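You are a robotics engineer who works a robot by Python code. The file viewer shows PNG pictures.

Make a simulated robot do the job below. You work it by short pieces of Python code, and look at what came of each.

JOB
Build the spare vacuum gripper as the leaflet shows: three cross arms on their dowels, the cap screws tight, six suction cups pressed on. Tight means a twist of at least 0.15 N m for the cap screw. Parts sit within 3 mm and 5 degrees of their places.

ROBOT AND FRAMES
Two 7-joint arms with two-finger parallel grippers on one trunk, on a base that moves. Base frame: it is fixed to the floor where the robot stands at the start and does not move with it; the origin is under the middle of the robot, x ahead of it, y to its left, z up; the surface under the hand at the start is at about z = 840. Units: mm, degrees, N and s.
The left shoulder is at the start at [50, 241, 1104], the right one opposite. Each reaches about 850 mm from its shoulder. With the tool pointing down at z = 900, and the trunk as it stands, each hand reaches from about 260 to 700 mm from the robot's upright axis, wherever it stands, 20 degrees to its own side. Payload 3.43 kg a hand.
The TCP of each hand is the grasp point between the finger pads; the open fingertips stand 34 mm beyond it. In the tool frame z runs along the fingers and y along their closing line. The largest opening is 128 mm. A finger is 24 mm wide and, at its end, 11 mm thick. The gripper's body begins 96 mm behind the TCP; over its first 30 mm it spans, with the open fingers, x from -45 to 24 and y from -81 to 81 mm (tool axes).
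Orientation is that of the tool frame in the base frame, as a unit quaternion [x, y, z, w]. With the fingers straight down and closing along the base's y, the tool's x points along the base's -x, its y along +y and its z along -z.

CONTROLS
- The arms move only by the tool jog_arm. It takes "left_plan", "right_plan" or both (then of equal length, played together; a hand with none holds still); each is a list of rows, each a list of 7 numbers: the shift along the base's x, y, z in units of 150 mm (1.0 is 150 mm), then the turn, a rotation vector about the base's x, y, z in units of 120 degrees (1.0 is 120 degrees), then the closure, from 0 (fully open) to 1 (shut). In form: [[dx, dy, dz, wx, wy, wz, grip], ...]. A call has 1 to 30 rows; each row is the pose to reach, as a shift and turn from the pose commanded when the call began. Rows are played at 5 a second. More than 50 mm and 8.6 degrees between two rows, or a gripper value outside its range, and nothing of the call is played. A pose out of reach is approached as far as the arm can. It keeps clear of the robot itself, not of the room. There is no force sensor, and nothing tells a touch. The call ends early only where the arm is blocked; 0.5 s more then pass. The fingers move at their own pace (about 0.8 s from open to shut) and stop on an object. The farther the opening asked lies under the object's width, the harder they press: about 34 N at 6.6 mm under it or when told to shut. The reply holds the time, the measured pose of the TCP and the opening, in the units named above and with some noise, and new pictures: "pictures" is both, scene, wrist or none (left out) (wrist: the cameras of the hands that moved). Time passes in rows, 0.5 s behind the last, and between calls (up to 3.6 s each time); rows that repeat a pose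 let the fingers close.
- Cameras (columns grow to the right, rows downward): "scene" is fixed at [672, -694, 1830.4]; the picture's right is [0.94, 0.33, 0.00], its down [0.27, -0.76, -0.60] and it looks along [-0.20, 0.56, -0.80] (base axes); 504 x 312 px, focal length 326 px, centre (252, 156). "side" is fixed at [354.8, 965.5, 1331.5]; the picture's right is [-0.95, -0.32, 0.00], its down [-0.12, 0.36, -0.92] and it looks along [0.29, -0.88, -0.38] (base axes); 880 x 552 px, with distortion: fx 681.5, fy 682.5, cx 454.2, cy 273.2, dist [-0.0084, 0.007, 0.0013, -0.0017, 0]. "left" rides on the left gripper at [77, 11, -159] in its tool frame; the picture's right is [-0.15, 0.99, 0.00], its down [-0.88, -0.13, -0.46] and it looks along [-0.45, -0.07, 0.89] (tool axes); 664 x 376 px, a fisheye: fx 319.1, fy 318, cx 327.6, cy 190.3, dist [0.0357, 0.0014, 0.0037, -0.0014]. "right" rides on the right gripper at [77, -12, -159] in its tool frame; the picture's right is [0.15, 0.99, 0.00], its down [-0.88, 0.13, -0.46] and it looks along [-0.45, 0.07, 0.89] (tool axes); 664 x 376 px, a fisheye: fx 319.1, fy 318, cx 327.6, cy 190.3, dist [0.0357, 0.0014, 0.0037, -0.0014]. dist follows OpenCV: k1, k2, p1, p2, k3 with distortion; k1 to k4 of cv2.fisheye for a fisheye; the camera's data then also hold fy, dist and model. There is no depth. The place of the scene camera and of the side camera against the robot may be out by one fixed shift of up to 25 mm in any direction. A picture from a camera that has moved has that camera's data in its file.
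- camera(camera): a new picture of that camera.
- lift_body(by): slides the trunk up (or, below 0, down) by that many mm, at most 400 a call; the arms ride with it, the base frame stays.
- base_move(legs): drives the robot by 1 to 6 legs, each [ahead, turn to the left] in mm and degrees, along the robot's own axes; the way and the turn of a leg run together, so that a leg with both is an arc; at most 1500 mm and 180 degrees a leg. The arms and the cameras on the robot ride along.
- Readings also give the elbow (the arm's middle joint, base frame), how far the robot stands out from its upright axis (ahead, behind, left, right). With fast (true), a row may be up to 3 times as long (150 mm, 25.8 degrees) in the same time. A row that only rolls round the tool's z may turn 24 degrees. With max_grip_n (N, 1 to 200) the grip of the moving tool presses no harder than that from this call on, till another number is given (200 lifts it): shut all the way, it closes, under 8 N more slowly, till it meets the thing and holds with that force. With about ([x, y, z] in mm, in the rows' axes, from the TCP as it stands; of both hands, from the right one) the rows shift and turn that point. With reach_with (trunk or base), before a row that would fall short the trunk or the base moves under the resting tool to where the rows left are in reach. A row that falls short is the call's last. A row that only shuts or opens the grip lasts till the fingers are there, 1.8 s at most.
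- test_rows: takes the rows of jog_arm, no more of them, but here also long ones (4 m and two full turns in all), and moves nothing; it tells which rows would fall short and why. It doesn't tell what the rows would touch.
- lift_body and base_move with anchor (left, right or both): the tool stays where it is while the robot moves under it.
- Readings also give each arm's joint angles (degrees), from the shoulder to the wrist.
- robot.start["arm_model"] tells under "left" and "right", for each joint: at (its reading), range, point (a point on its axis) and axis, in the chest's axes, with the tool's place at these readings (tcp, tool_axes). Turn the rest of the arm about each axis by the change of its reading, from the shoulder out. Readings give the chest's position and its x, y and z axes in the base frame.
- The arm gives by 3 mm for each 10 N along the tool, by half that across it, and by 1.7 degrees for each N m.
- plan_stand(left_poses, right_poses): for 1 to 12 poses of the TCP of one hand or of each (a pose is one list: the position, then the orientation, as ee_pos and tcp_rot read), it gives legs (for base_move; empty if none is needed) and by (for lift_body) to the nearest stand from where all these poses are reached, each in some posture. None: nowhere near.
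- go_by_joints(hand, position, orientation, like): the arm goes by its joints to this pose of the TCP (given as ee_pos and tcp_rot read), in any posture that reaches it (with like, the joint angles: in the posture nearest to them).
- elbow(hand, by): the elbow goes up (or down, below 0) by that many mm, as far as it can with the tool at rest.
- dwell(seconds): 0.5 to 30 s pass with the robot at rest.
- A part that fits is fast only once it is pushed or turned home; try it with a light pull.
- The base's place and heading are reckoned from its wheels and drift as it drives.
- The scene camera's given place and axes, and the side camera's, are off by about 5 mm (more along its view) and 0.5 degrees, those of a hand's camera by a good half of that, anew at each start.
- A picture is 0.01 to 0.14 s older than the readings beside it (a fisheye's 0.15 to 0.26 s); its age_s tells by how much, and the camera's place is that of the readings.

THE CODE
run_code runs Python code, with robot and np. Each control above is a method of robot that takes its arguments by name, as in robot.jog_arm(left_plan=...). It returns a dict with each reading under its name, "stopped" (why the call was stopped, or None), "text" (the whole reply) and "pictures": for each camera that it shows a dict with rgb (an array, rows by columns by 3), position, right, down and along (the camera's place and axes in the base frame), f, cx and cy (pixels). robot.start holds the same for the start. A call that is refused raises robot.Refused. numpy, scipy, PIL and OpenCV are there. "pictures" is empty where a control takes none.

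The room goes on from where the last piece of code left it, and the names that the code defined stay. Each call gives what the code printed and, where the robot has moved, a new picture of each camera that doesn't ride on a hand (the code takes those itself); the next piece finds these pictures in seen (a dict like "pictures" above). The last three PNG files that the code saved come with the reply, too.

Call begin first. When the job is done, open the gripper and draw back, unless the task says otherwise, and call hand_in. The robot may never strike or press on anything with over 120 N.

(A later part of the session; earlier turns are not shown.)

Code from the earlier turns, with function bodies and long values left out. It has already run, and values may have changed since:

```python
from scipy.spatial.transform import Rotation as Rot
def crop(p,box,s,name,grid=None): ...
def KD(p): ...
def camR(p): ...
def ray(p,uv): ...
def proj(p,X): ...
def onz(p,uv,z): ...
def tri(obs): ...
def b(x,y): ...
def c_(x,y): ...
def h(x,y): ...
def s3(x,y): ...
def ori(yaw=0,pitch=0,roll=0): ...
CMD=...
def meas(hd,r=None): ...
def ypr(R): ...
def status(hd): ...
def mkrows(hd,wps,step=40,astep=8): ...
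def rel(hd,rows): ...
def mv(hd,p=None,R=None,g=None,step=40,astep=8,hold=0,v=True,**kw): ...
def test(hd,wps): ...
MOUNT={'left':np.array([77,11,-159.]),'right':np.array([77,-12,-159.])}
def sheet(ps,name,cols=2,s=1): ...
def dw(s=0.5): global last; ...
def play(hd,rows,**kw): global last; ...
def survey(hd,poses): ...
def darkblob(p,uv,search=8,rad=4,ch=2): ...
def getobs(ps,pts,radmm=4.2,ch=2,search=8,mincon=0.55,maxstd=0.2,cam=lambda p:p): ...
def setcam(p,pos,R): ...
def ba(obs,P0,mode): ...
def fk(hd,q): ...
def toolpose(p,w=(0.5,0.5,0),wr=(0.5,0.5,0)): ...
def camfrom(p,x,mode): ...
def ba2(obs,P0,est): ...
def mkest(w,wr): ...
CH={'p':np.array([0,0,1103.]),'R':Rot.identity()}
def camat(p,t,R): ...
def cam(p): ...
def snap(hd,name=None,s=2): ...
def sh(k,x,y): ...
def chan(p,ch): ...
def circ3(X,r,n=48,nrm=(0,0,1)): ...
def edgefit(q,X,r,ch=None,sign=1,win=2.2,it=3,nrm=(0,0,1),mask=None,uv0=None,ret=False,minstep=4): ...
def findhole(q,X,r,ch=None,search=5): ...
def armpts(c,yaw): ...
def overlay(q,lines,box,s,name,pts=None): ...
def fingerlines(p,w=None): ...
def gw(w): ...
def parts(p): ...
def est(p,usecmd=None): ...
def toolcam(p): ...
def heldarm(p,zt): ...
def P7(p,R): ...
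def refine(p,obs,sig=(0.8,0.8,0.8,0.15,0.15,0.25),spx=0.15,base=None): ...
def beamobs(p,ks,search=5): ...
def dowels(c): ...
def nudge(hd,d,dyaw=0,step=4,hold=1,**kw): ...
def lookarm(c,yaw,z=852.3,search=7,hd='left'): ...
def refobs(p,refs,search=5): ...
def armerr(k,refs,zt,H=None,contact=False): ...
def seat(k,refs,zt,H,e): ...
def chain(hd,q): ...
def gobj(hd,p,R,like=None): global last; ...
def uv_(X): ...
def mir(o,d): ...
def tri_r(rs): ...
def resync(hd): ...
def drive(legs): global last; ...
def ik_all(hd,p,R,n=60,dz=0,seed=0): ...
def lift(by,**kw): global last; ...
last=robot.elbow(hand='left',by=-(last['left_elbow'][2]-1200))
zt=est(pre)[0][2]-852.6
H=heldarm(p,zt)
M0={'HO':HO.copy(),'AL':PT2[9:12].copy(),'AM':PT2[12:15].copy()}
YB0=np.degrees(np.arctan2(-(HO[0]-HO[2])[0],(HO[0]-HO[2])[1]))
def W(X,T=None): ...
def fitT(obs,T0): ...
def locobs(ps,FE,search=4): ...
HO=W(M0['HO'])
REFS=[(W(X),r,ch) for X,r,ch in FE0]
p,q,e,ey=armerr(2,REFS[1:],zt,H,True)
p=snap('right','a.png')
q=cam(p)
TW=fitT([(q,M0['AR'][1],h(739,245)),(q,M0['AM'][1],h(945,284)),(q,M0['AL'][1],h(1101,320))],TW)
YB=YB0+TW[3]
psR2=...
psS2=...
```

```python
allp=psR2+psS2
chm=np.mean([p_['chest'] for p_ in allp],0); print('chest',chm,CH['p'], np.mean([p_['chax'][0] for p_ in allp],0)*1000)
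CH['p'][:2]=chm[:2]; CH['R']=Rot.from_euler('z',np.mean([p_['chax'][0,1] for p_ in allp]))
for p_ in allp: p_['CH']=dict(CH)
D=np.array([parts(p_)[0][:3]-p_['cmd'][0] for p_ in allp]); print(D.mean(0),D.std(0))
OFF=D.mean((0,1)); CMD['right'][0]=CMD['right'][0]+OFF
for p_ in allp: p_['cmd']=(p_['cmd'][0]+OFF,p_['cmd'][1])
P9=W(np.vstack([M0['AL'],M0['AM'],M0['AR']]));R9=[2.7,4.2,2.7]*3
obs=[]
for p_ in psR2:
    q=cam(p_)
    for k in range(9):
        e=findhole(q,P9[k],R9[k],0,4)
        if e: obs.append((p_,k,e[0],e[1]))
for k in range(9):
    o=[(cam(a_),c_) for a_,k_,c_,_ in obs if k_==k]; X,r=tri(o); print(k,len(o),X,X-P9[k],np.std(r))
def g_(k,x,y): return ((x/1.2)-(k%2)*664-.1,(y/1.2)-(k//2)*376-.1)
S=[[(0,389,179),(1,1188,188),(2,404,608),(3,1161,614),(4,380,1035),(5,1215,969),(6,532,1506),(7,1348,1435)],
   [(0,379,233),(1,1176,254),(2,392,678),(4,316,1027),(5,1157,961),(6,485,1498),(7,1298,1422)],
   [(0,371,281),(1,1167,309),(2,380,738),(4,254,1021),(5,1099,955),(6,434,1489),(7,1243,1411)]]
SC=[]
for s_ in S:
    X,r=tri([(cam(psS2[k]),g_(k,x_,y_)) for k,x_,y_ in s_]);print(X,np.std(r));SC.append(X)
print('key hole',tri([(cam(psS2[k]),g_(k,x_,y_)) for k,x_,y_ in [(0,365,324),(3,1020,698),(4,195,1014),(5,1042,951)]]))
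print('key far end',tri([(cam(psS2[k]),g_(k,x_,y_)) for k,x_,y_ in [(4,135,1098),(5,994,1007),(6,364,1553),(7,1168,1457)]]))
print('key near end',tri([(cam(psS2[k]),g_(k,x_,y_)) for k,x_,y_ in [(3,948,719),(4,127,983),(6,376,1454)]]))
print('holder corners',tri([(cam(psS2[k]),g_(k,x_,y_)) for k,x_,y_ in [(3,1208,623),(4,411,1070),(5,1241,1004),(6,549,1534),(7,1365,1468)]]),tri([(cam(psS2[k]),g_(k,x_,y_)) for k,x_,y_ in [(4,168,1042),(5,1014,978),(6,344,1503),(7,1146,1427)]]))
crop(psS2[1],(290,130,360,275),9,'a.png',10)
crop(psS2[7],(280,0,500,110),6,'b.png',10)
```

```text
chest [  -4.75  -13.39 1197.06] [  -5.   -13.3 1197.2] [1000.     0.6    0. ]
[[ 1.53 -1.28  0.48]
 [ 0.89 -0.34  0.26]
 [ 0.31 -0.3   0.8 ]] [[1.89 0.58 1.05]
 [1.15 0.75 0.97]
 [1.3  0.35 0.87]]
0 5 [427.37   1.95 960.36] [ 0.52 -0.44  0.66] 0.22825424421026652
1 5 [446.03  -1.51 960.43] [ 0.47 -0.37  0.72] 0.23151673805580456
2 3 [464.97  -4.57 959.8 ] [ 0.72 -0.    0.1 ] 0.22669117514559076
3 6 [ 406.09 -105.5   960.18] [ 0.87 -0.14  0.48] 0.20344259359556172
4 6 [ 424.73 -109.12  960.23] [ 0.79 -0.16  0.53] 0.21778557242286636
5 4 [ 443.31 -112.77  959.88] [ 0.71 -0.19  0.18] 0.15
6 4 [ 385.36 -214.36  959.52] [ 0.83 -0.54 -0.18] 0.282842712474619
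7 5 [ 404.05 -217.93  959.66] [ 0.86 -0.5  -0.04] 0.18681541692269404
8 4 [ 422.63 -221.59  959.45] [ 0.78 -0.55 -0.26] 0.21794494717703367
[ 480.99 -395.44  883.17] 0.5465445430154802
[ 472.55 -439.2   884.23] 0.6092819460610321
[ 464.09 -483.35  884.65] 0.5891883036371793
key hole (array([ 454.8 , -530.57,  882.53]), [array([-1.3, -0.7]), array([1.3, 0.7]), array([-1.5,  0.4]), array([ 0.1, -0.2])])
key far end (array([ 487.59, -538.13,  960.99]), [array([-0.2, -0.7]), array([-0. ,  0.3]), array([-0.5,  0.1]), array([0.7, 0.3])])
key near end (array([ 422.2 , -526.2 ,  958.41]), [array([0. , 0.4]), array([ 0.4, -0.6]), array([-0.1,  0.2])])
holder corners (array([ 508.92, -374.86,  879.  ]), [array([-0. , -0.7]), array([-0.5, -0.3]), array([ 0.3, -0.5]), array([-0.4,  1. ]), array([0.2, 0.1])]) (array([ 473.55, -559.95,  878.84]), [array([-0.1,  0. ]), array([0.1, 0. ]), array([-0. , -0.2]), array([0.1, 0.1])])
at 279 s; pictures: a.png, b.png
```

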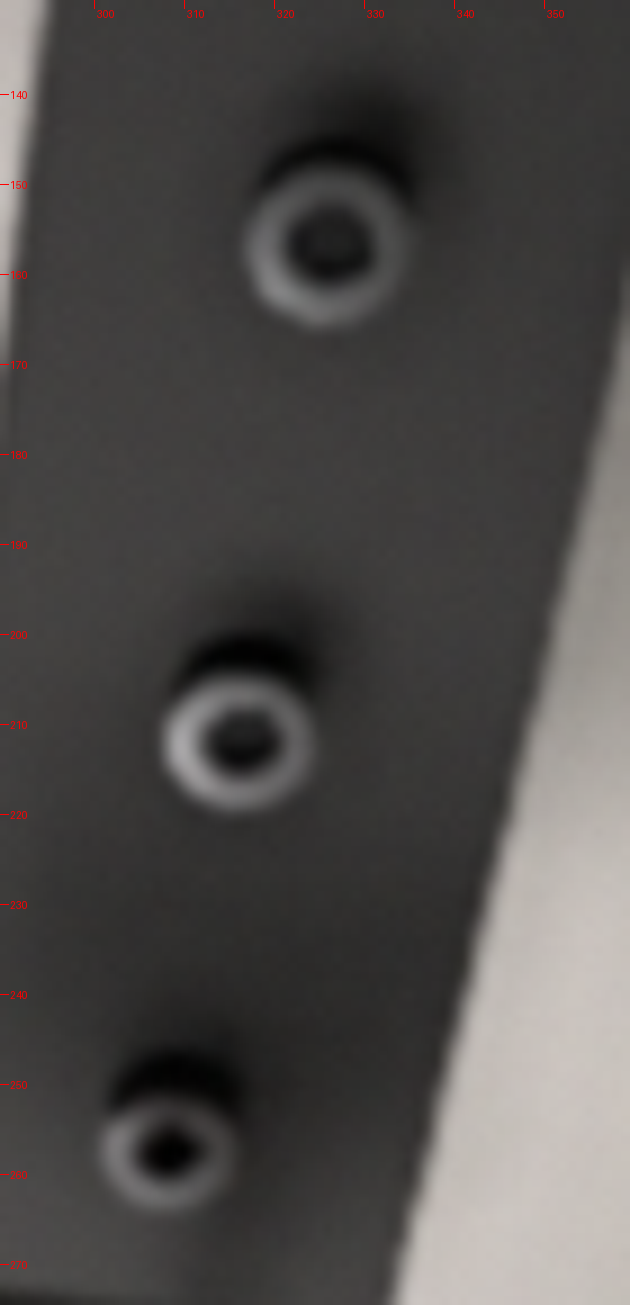

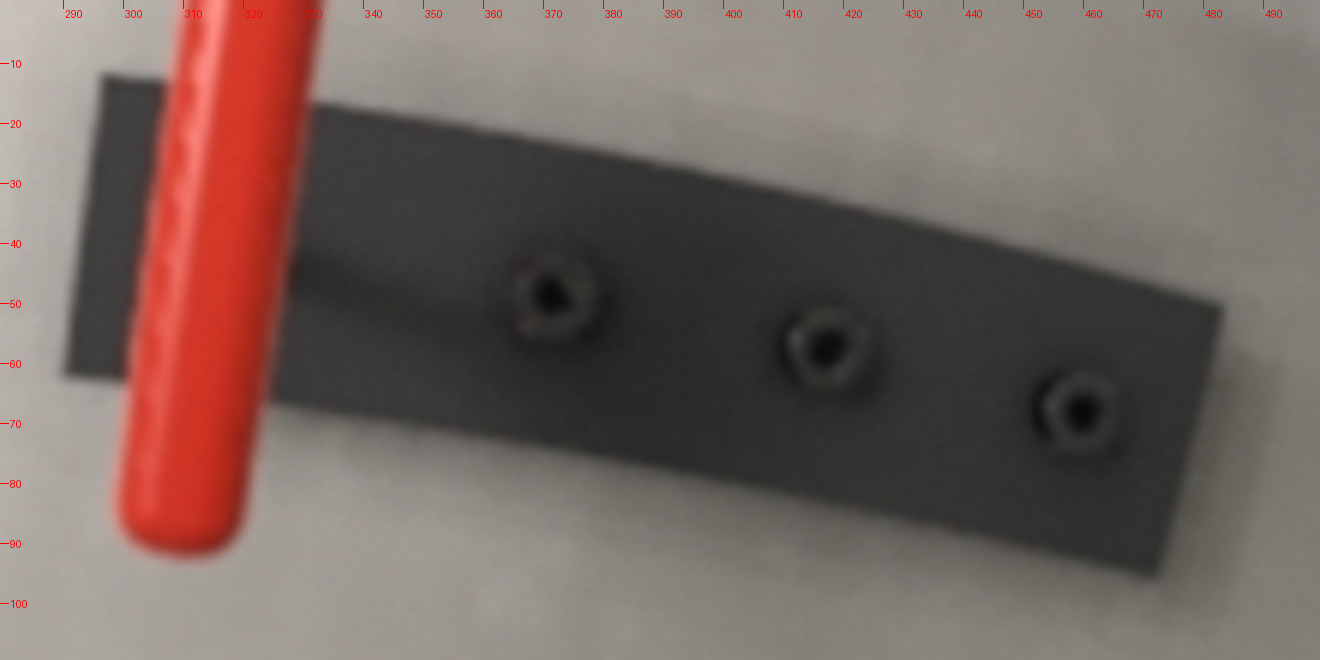

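```python
FE0=[(X,r,0) for X,r in zip(np.vstack([M0['AL'],M0['AM'],M0['AR']]),R9)]
TW=fitT(locobs(psR2,FE0),TW);YB=YB0+TW[3]
P9=W([f[0] for f in FE0]); print(P9,YB)
REFS=[(X,r,0) for X,r in zip(P9,R9)]
SC=np.array(SC); SC[:,2]=886.5
for k in range(3):
    o=[];o2=[]
    for j in [s_[0] for s_ in S[k]]:
        q=cam(psS2[j]); b_=darkblob(q,g_(*[s_ for s_ in S[k] if s_[0]==j][0]),3,3.2*320/np.linalg.norm(q['position']-SC[k]),None)
        e=edgefit(q,SC[k],3.2,None,uv0=b_[0],win=1.8,minstep=2)
        if e: o.append((q,e[0])); print('  ',j,round(e[1],2),round(e[2],2),e[3],end=';')
    X,r=tri(o); print('\n',k,X,np.std(r)); SC[k]=X
```

```text
T [-5.04 -1.66  1.43 -0.45] rms 0.26462409518483954 42
[[ 427.5     2.15  960.13]
 [ 446.22   -1.37  960.13]
 [ 464.91   -4.78  960.13]
 [ 405.97 -105.63  960.13]
 [ 424.71 -109.21  960.13]
 [ 443.36 -112.81  960.13]
 [ 385.4  -214.11  960.13]
 [ 404.06 -217.69  960.13]
 [ 422.71 -221.28  960.13]] -10.877261560085232
   0 3.31 0.19 48;   1 3.37 0.19 48;   2 3.41 0.21 48;   3 3.19 0.26 48;   4 3.09 0.27 48;   5 2.79 0.29 48;   6 2.54 0.25 48;   7 2.94 0.14 48;
 0 [ 481.33 -395.33  884.72] 0.3539398783691942
   0 3.09 0.12 48;   1 3.3 0.22 48;   2 3.4 0.15 48;   4 3.27 0.41 48;   5 3.03 0.28 48;   6 2.77 0.25 48;   7 2.97 0.27 48;
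 1 [ 472.64 -439.42  885.14] 0.3907084094622098
   0 2.8 0.14 48;   1 2.81 0.17 48;   2 3.04 0.15 48;   4 3.09 0.24 48;   5 3.23 0.46 48;   6 2.67 0.26 48;   7 2.64 0.37 48;
 2 [ 464.27 -483.65  885.06] 0.3153391436377731
at 279 s; pictures: none, as the robot has not moved
```

```python
mv('right',(500,-420,1035),ori(YB),v=False)
YS=YB-90
mv('right',(481.3,-395.3,1000),ori(YS),g=gw(26),v=False)
mv('right',(481.3,-395.3,928),ori(YS),step=20,hold=1);dw(0.6)
def lookscrew(X,hd='right'):
    p=snap(hd);q=cam(p)
    b_=darkblob(q,proj(q,X)[0],4,3.2*320/np.linalg.norm(q['position']-X),None)
    e=edgefit(q,X,3.2,None,uv0=b_[0],win=1.8,minstep=2); Y=onz(q,e[0],X[2])[0]; t,R=est(p)
    print('  socket',Y,Y-X,'tcp',t,'in tool',R.inv().apply(Y-t),'fit',np.round(e[1:],2)); return p,Y
p,Y=lookscrew(SC[0])
overlay(cam(p),fingerlines(p)+[circ3(np.r_[SC[0][:2],887],6.5)],(270,110,380,230),9,'a.png',SC)
```

```text
right t 284.6 pos [ 480.6 -394.4  928.1] ypr [-100.87    0.19   -0.31] err [-0.7  0.9  0.1] [-0.13  0.34  0.  ] w 26.3 q [109.3, 58.4, -123.4, 90.4, -79.8, 73.7, -51.5] stop None
  socket [ 482.1  -395.84  884.72] [ 0.77 -0.51  0.  ] tcp [ 480.68 -394.76  927.99] in tool [-0.58  1.68 43.26] fit [ 3.4   0.24 48.  ]
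at 285 s; pictures: scene, side, a.png
```

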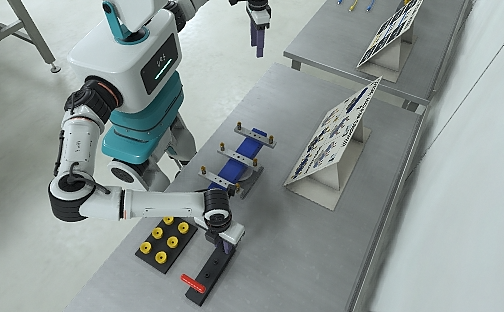

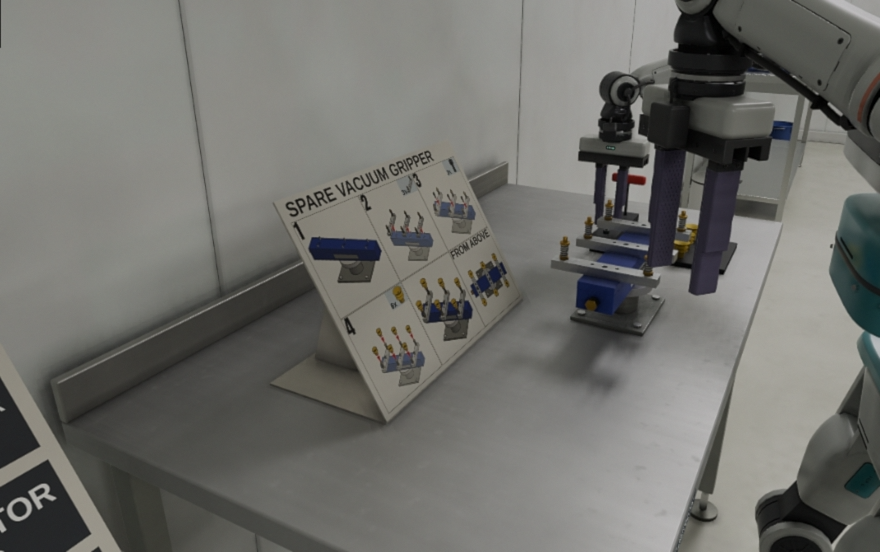

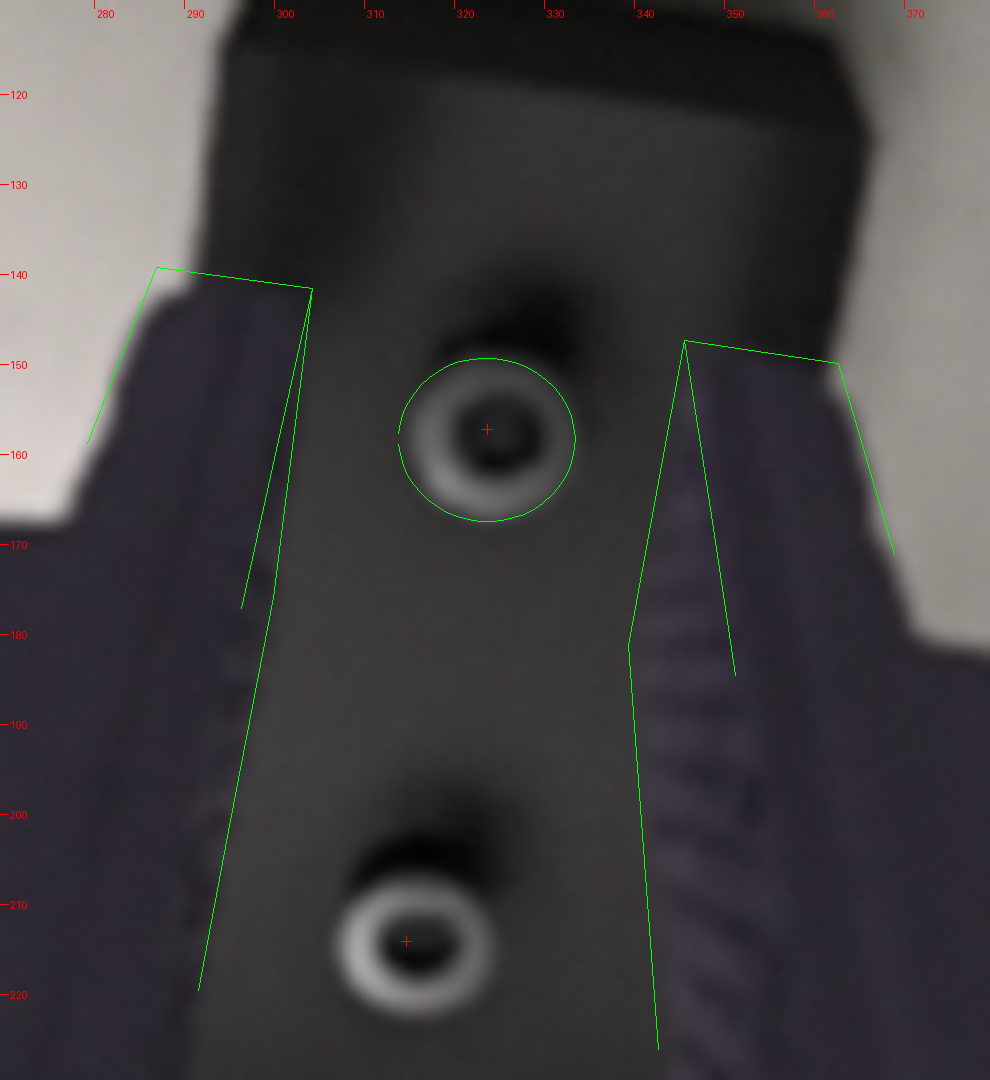

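```python
def zest(hd):
    tf,_=fk(hd,last[hd+'_joint angles']); return np.array([tf[2]+last['chest position'][2],last[hd+'_ee_pos'][2],CMD[hd][0][2]])
nudge('right',[0.8,-0.3,-12],step=6);print(zest('right'))
for i in range(4):
    nudge('right',[0,0,-1.7],step=2);print(zest('right'),last['right_joint angles'])
p,Y=lookscrew(SC[0])
```

```text
[916.32 915.7  916.  ]
[914.22 915.   914.3 ] [107.5, 58.0, -123.5, 89.7, -80.3, 72.0, -51.6]
[912.18 913.2  912.6 ] [107.3, 58.0, -123.6, 89.7, -80.4, 71.8, -51.6]
[911.49 910.5  910.9 ] [107.2, 57.9, -123.6, 89.7, -80.5, 71.6, -51.5]
[909.97 910.1  909.2 ] [107.0, 57.9, -123.6, 89.7, -80.6, 71.5, -51.5]
  socket [ 481.71 -395.54  884.72] [ 0.38 -0.22  0.  ] tcp [ 481.31 -395.1   909.49] in tool [-0.24  0.54 24.76] fit [ 3.42  0.16 48.  ]
at 291 s; pictures: scene, side
```

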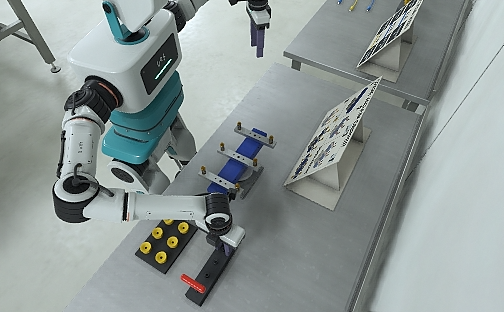

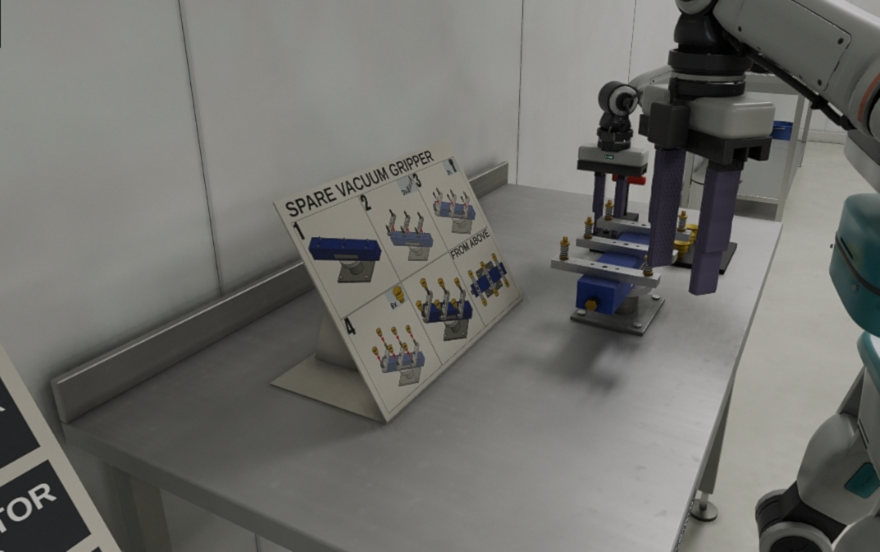

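```python
for i in range(2):
    nudge('right',[0,0,-1.7],step=2);print(zest('right'),last['right_joint angles'],last['chest position'],last['right_gripper_width'])
    p,Y=lookscrew(SC[0]); q=cam(p); print(proj(q,Y))
overlay(cam(p),fingerlines(p)+[circ3(np.r_[SC[0][:2],887],6.5)],(270,110,380,230),9,'a.png',SC)
```

```text
[909.73 910.   907.5 ] [106.9, 57.9, -123.5, 89.7, -80.6, 71.4, -51.5] [-5.3, -13.9, 1197.6] 26.0
  socket [ 481.94 -394.88  884.72] [0.61 0.45 0.  ] tcp [ 481.49 -394.78  908.72] in tool [ 0.08  0.48 24.  ] fit [ 3.39  0.2  48.  ]
[[322.76 167.87]]
[908.85 910.   905.8 ] [106.8, 57.9, -123.5, 89.5, -80.6, 71.4, -51.6] [-5.3, -13.5, 1197.3] 26.0
  socket [ 482.06 -395.15  884.72] [0.73 0.18 0.  ] tcp [ 481.58 -395.4   907.87] in tool [ 0.43  0.45 23.14] fit [ 3.42  0.2  48.  ]
[[322.78 167.88]]
at 293 s; pictures: scene, side, a.png
```

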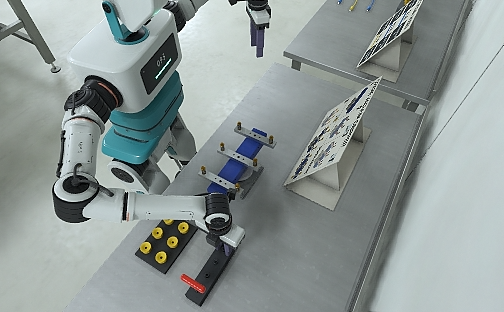

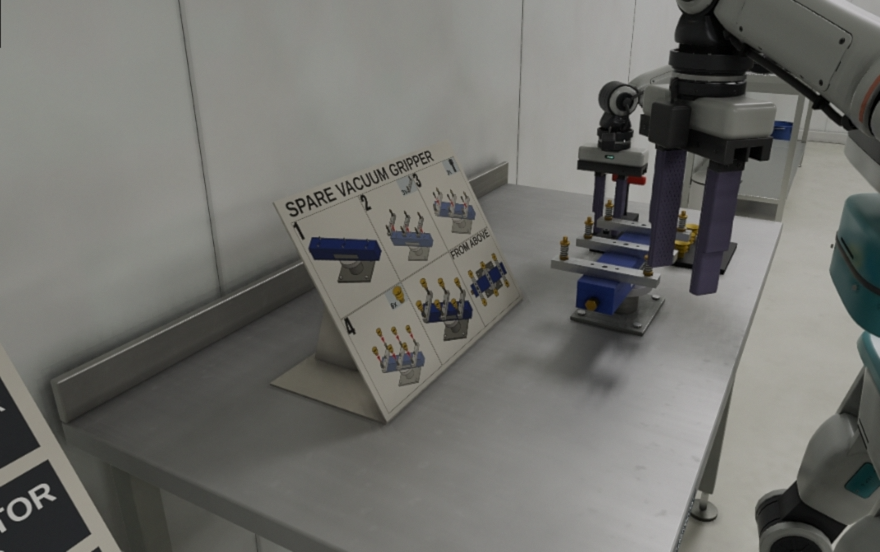

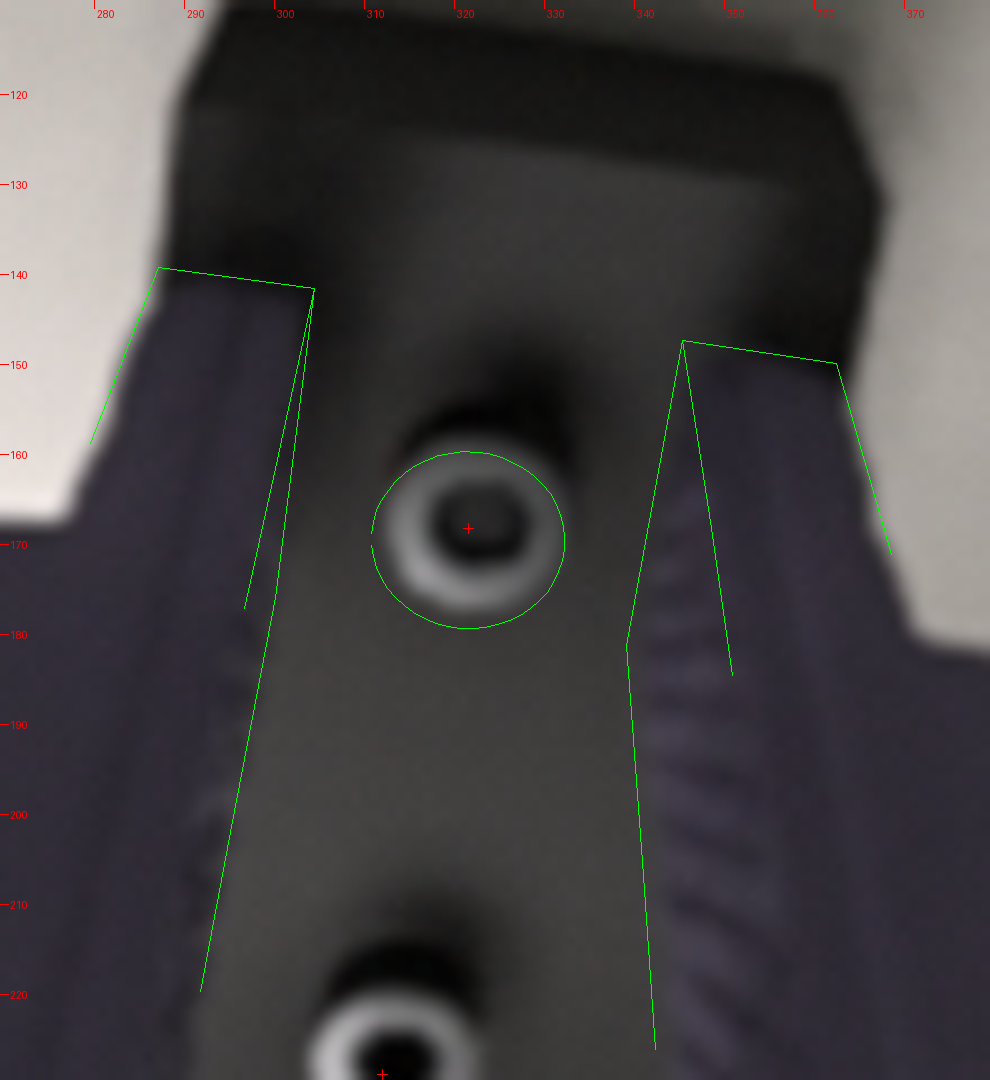

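```python
ZH=910.8
nudge('right',[0.2,0,ZH+1-CMD['right'][0][2]],step=3)
nudge('right',[0,0,-1],step=3);print(zest('right'))
p,Y=lookscrew(SC[0]);print(proj(cam(p),Y))
mv('right',g=1.0,hold=3);dw(0.5)
def heldsock(p,z=26.0):
    q=toolcam(p); X=np.array([0,0,z]); b_=darkblob(q,proj(q,X)[0],5,5,None)
    e=edgefit(q,X,3.2,None,uv0=b_[0],win=1.8,minstep=2)
    if e is None: print('  no socket fit',b_); return None
    Y=onz(q,e[0],z)[0]; print('  held socket px',e[0],'tool',Y,np.round(e[1:],2)); return Y
p=snap('right');heldsock(p)
mv('right',CMD['right'][0]+[0,0,40],step=6,v=False)
mv('right',CMD['right'][0]+[0,0,40],step=20,hold=1);dw(0.5)
p=snap('right');heldsock(p)
overlay(cam(p),fingerlines(p),(270,110,380,230),8,'a.png')
ps_=snap('side');crop(ps_,(570,150,660,250),10,'b.png',10)
```

```text
[910.24 911.   910.8 ]
  socket [ 481.86 -395.43  884.72] [ 0.53 -0.11  0.  ] tcp [ 481.4  -395.1   910.91] in tool [-0.13  0.58 26.19] fit [ 3.48  0.17 48.  ]
[[322.94 166.83]]
right t 296.6 pos [ 482.5 -394.5  910.9] ypr [-100.87    0.26   -0.22] err [0.2 1.1 0.1] [-0.22  0.27  0.  ] w 12.1 q [107.0, 58.0, -123.4, 89.7, -80.6, 71.7, -51.5] stop None
  held socket px [322.15 166.88] tool [-0.16  0.09 26.  ] [ 3.55  0.17 48.  ]
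right t 299.6 pos [ 481.  -395.6  995. ] ypr [-100.87    0.26   -0.22] err [-1.3  0.   4.2] [-0.22  0.27  0.  ] w 12.1 q [115.7, 59.1, -120.3, 90.3, -77.2, 82.4, -52.2] stop None
  held socket px [322.23 166.9 ] tool [-0.16  0.14 26.  ] [ 3.55  0.13 48.  ]
at 300 s; pictures: scene, side, a.png, b.png
```

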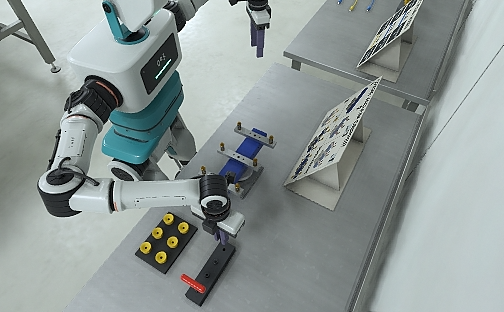

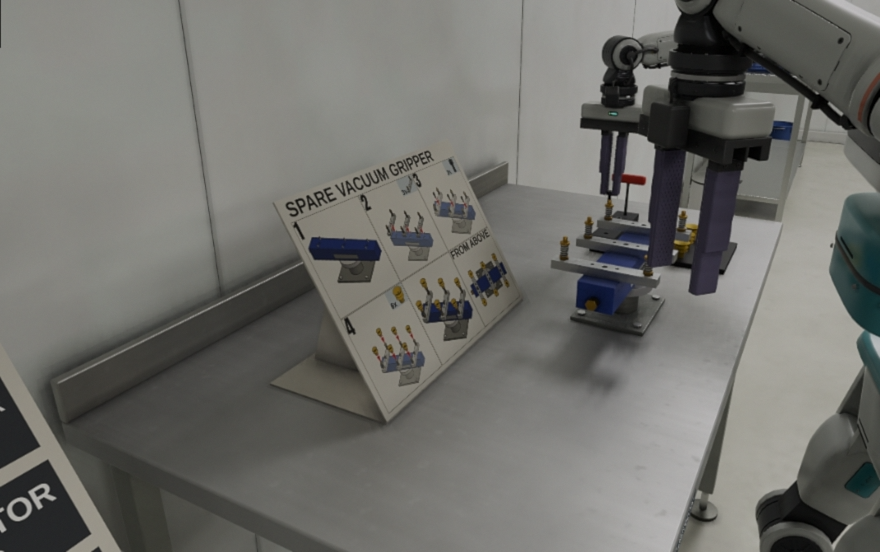

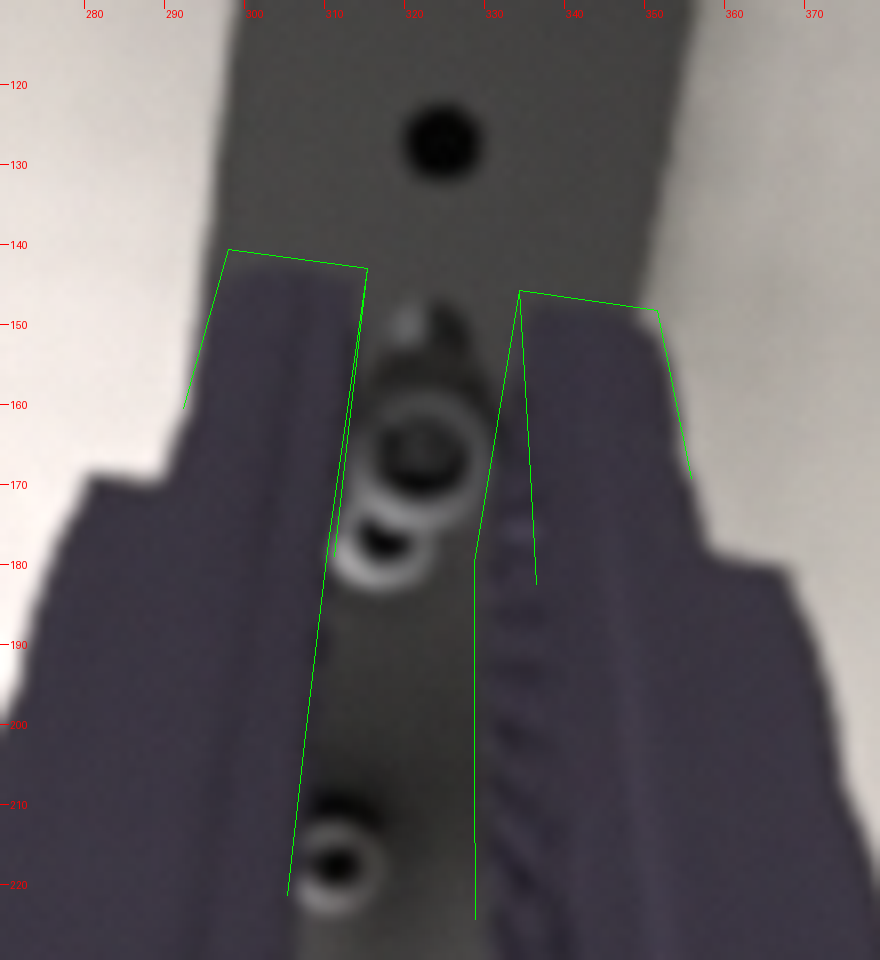

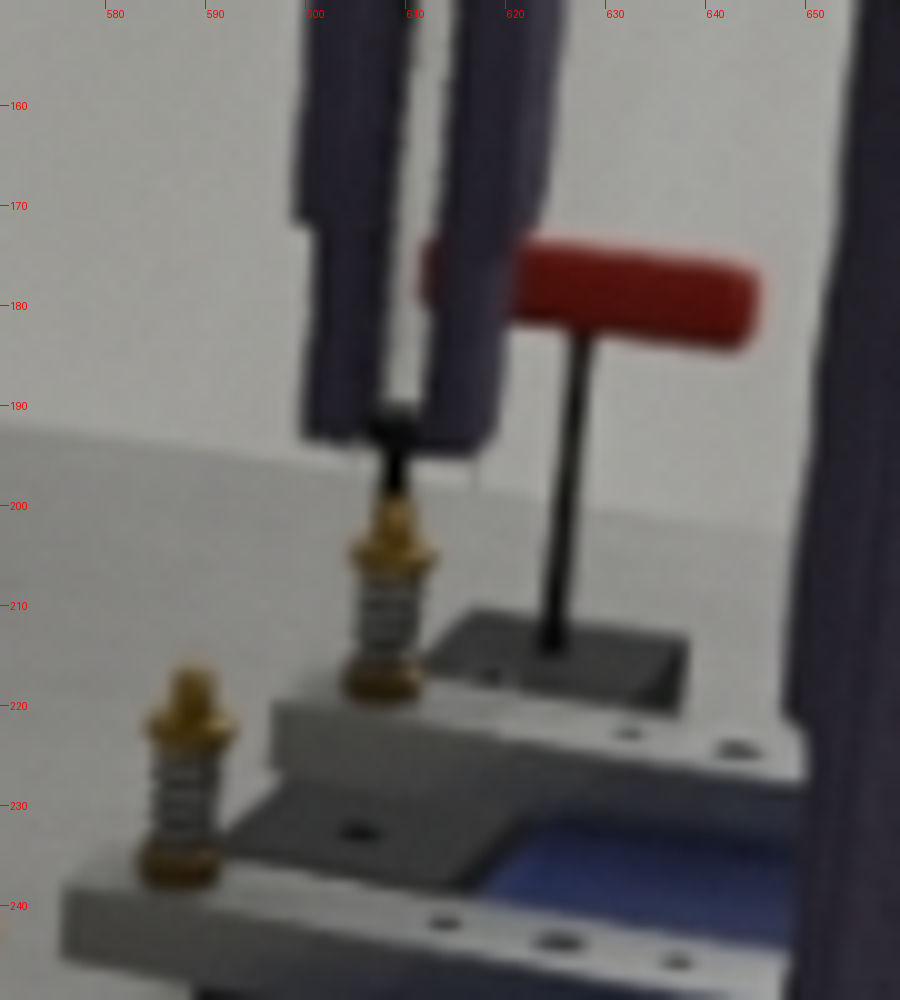

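```python
mv('right',(470,-330,1085),ori(-70),v=False)
mv('right',(P9[1][0],P9[1][1]-40,1085),ori(YB))
resync('left')
RO=ori(-75,62); TO=np.array([347,290,1035.])-RO.apply(MOUNT['left']);print(TO)
test('left',[((380,270,1090),ori(-10,25)),((390,200,1070),ori(-50,50)),(TO,RO)])
ps_=snap('side');crop(ps_,(540,120,700,300),6,'b.png',10)
```

```text
right t 303.6 pos [ 444.3  -41.9 1083.4] ypr [-11.14  -0.35   0.08] err [-1.92 -0.53 -1.6 ] [ 0.15  0.33 -0.26] w 12.1 q [115.4, 15.1, -101.1, 87.4, -65.1, 87.4, -99.6] stop None
[ 382.07  116.63 1028.34]
left hand would fall short: row 2, 3 (row 2: joint 7 at its end (1 is at the shoulder); short by 11.0 mm and 8.0 degrees; another posture of the arm reaches the last pose; with reach_with the robot looks for a place from which the rows are in reach)
at 304 s; pictures: scene, side, b.png
```

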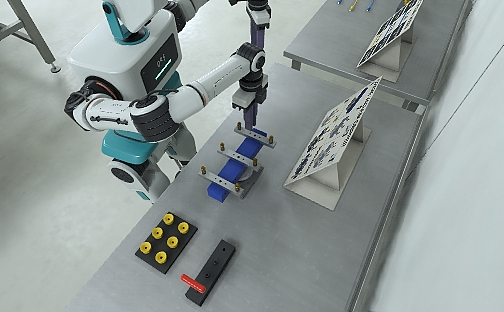

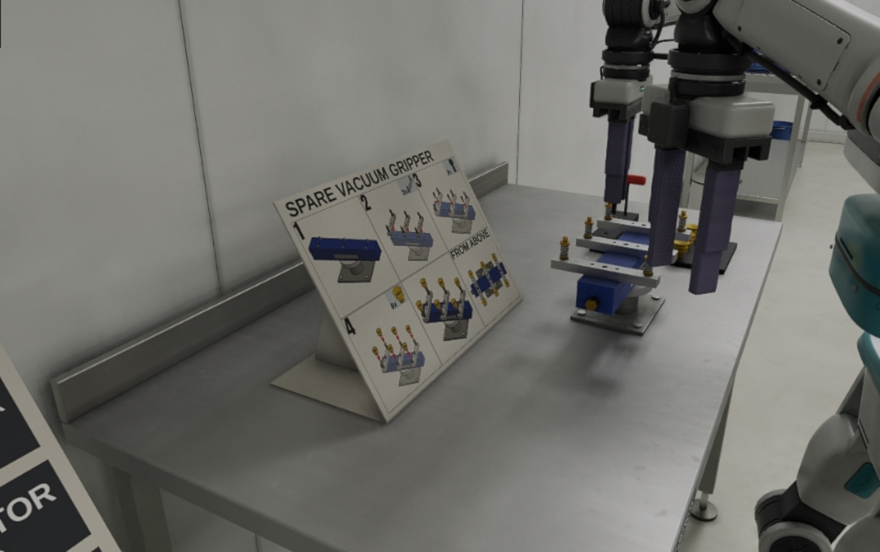

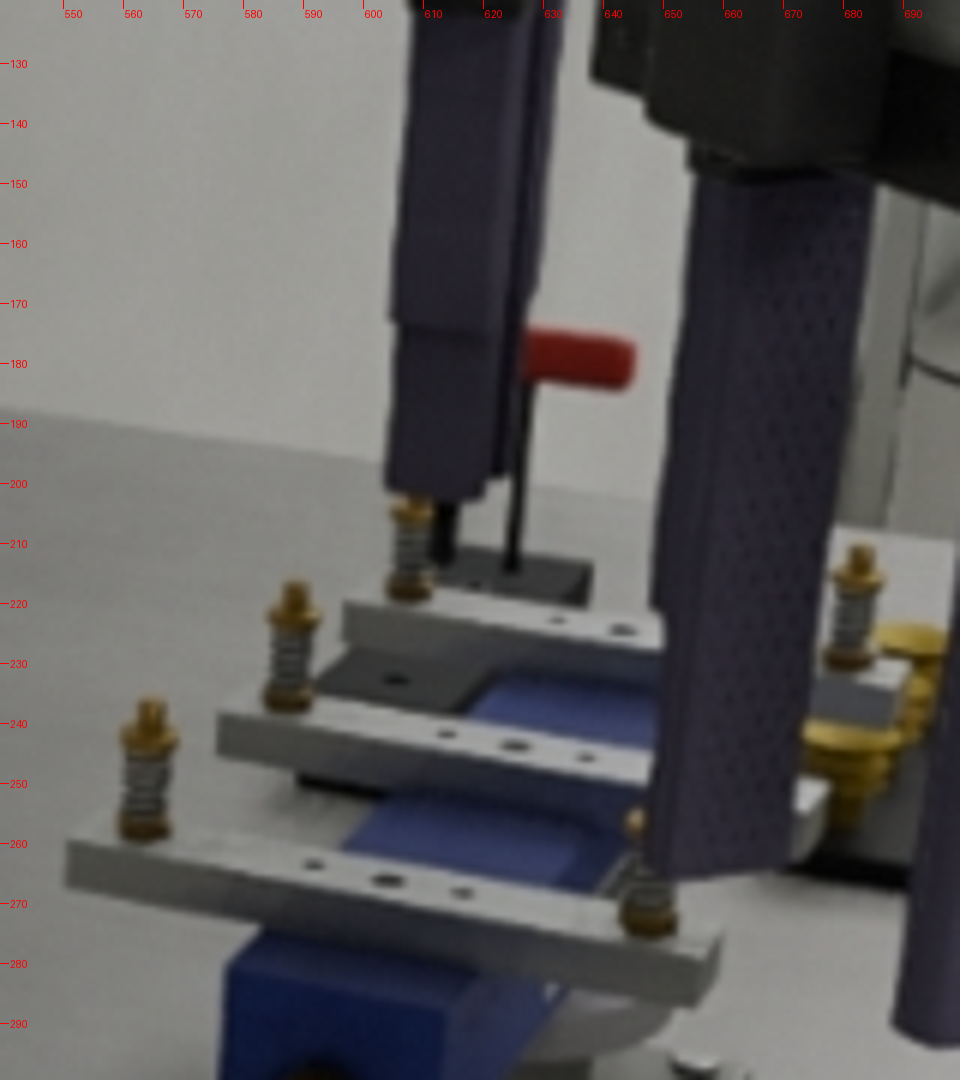

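```python
RO=ori(100,-78); TO=np.array([400,285,1045.])-RO.apply(MOUNT['left']);print(TO,TO+RO.apply([0,0,34]))
test('left',[((400,300,1060),ori(100,0)),((410,220,990),ori(100,-45)),(TO,RO)])
```

```text
[435.06 149.51 936.62] [440.83 116.76 929.56]
every row is in reach
at 304 s; pictures: scene, side
```

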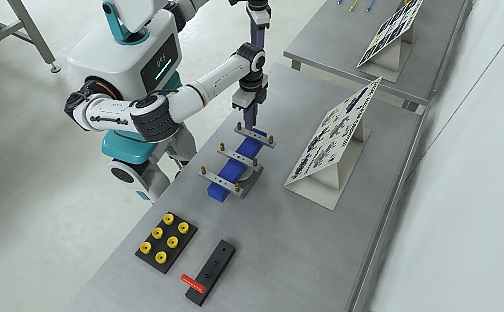

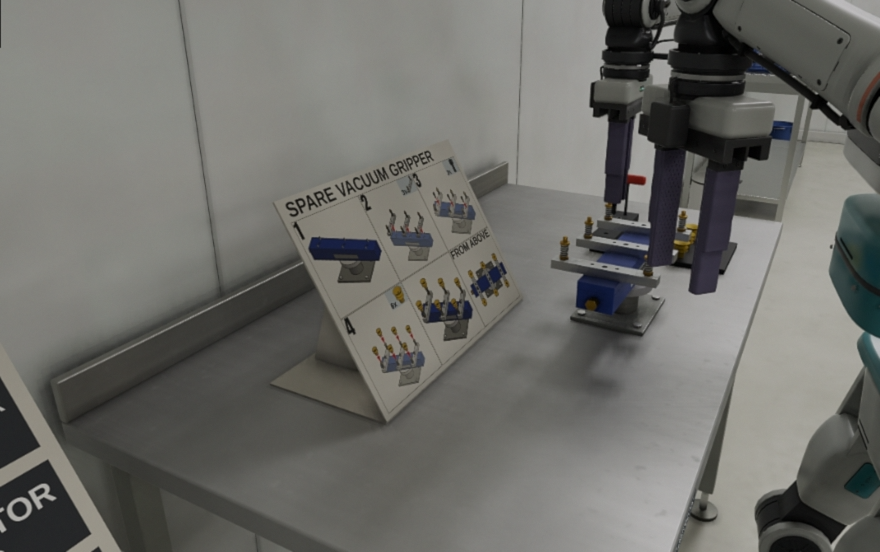

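```python
mv('left',(400,300,1060),ori(100,0),g=0.0,v=False)
mv('left',(410,240,1000),ori(100,-45),v=False)
mv('left',TO+[-8,45,10],RO,v=False,step=25)
mv('left',TO,RO,step=15)
mv('right',(P9[1][0],P9[1][1],1070),ori(YB),step=20,v=False)
mv('right',(P9[1][0],P9[1][1],1030),ori(YB),step=15,hold=1);dw(0.6)
pl=snap('left');p=snap('right')
def up(p,box,s,name):
    a=p['rgb'][::-1,::-1] if 0 else p['rgb']; return crop(a,box,s,name,10)
crop(pl,(0,0,664,376),2,'a.png',50)
overlay(cam(p),fingerlines(p),(140,20,520,300),3,'b.png',P9)
```

```text
left t 310.2 pos [434.8 148.2 936.1] ypr [ 99.64 -77.96  -0.34] err [-0.26 -1.31 -0.52] [ 0.05 -0.06 -0.03] w 127.9 q [57.6, 67.2, -88.7, 96.4, -8.1, 46.5, -115.4] stop None
right t 312.4 pos [ 446.    -0.3 1030.7] ypr [-10.67  -0.02   0.23] err [-0.22  1.07  0.7 ] [ 0.23 -0.02  0.21] w 12.1 q [109.8, 8.3, -103.1, 84.7, -69.4, 82.2, -96.5] stop None
at 313 s; pictures: scene, side, a.png, b.png
```

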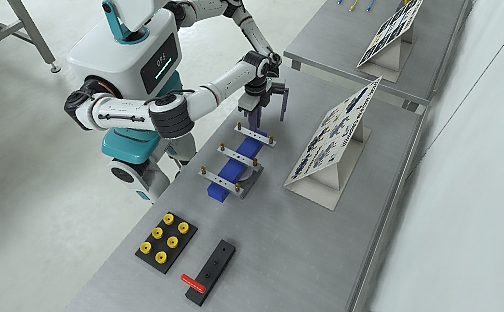

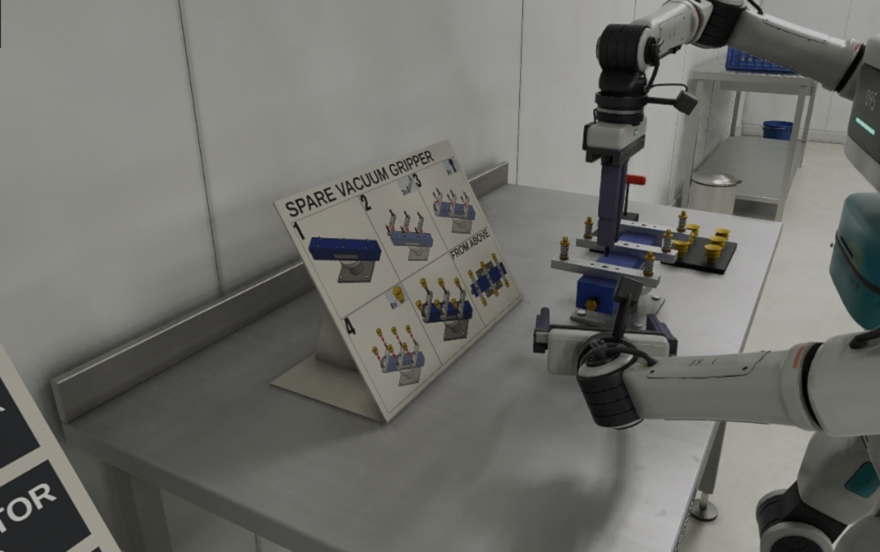

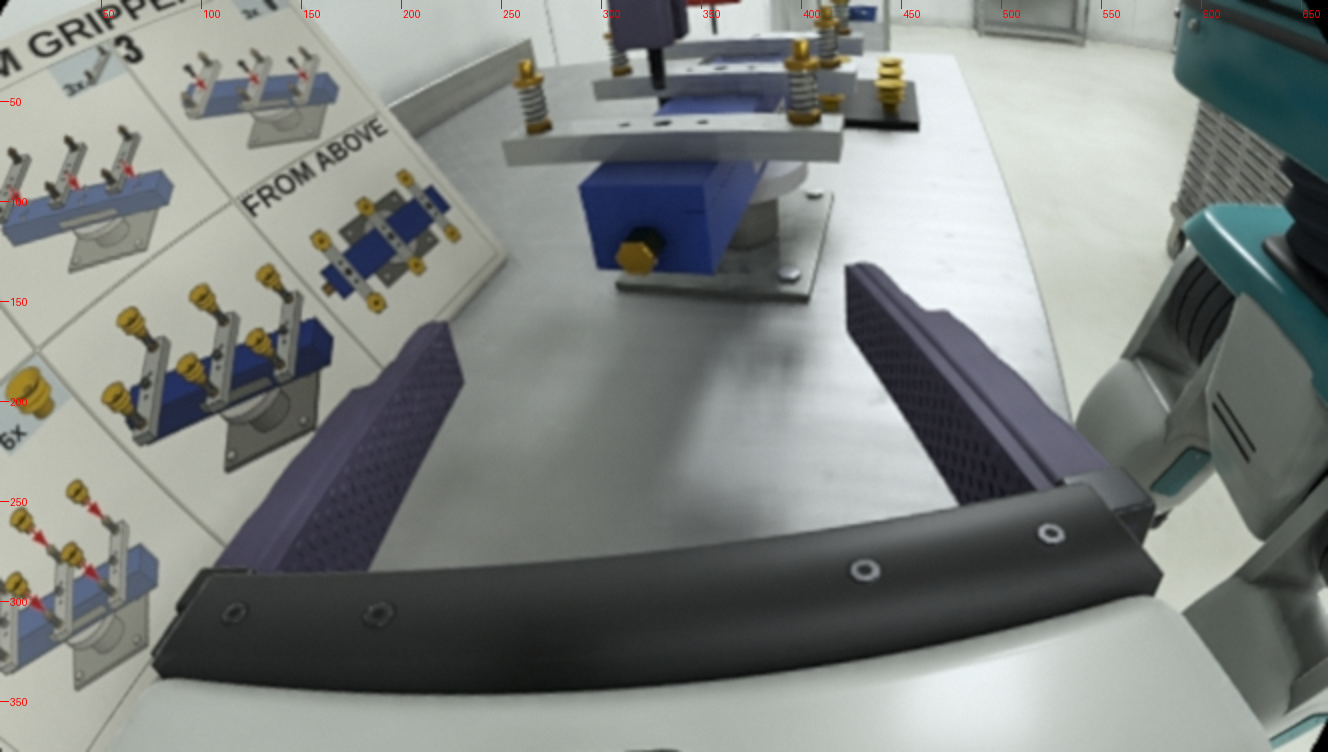

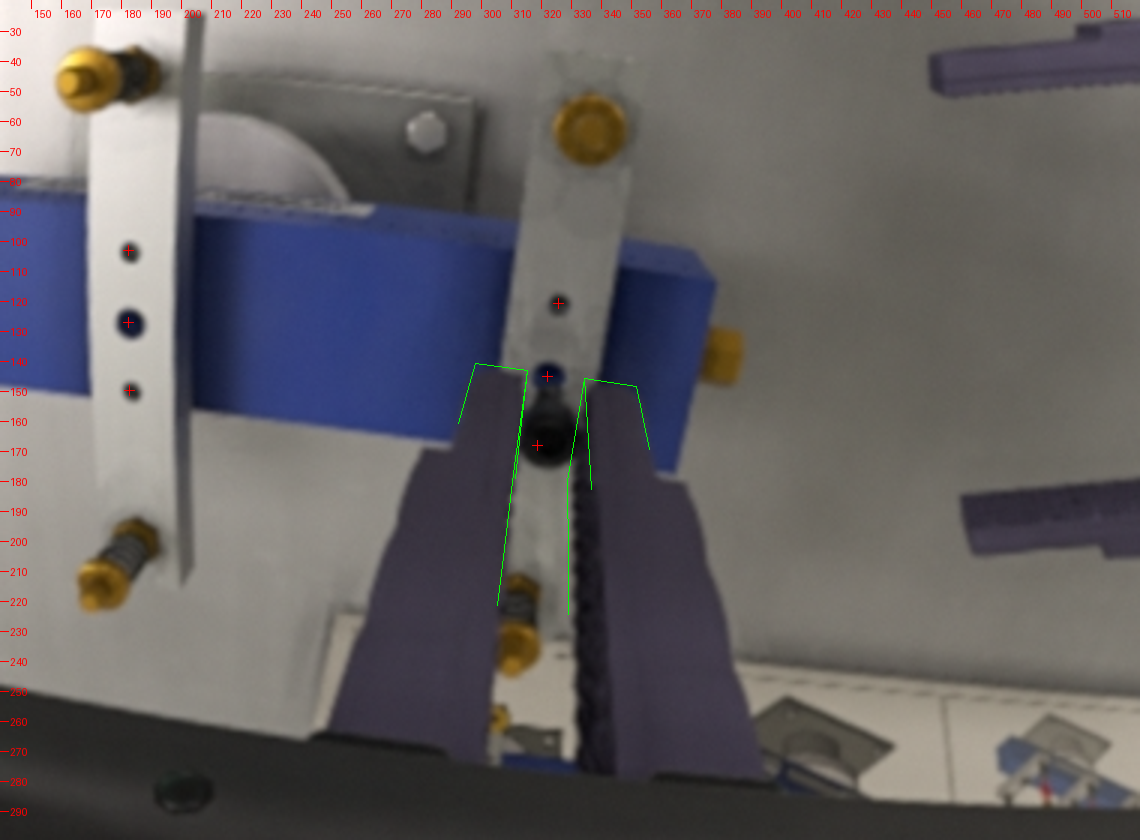

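```python
RO=ori(100,-88); TO=np.array([400,290,1040.])-RO.apply(MOUNT['left']);print(TO)
mv('left',TO,RO,step=15,astep=4)
def visrefs(p,refs,zt=60):
    # references not hidden by the fingers or the held part
    q=cam(p);t,R=est(p);out=[]
    for X,r,ch in refs:
        uv=proj(q,X)[0]
        if not(8<uv[0]<656 and 8<uv[1]<262): continue
        c=R.inv().apply(q['position']-t); x=R.inv().apply(X-t); hid=False
        for z in np.linspace(-60,zt,25):
            if z>x[2]: break
            y=c+(x-c)*(z-c[2])/(x[2]-c[2]); m=r+2.5
            if z<=34 and abs(y[0])<12+m and abs(y[1])<p['w']/2+(12 if z>5 else 22)+m and (abs(y[1])>p['w']/2-m or z>22): hid=True
            if z>34 and np.hypot(y[0],y[1])<4+m: hid=True
        if not hid: out.append((X,r,ch))
    return out
def pose_now(hd='right',refs=None,contact=False,zt=56):
    p=snap(hd);p['contact']=contact
    o=refobs(p,visrefs(p,refs or REFS,zt),4)
    t,R=refine(p,o); return p,t,R
def tiperr(X,tip,contact=False,refs=None):
    p,t,R=pose_now('right',refs,contact); e=t+R.apply(tip)-X; print('  tip err',e,'tcp',t,'ypr',ypr(R)); return p,camat(p,t,R),e
TIP=np.array([-0.15,0.1,55.])
p,q,e=tiperr(P9[1],TIP)
nudge('right',[-e[0],-e[1],-(e[2]-5)],step=5)
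p,q,e=tiperr(P9[1],TIP)
pl=snap('left');crop(pl,(260,20,440,180),7,'a.png',10)
crop(p,(280,110,370,200),9,'b.png',10)
```

```text
[437.96 138.07 957.5 ]
left t 314.1 pos [439.3 137.7 958. ] ypr [ 96.75 -88.22  -3.06] err [ 1.34 -0.37  0.5 ] [-0.21 -0.13 -0.19] w 127.9 q [51.5, 64.4, -83.4, 93.8, 1.3, 51.4, -123.6] stop None
  refine [-0.59 -0.38  0.62  0.08 -0.02  0.06] res px [ 0.07  0.07 -0.06 -0.1  -0.05 -0.12 -0.08  0.05  0.05  0.02  0.05 -0.06  0.03  0.15]
  tip err [-1.31  0.62 15.95] tcp [ 444.64   -0.98 1031.08] ypr [-10.67   0.07   0.19]
  refine [-0.4  -0.57  0.22  0.11 -0.01  0.03] res px [ 0.07  0.11 -0.07 -0.03 -0.04 -0.11 -0.08 -0.11  0.05 -0.03  0.04  0.1   0.02  0.09]
  tip err [ 0.45 -0.53  3.86] tcp [ 446.4    -2.18 1018.99] ypr [-10.67   0.06   0.24]
at 316 s; pictures: scene, side, a.png, b.png
```

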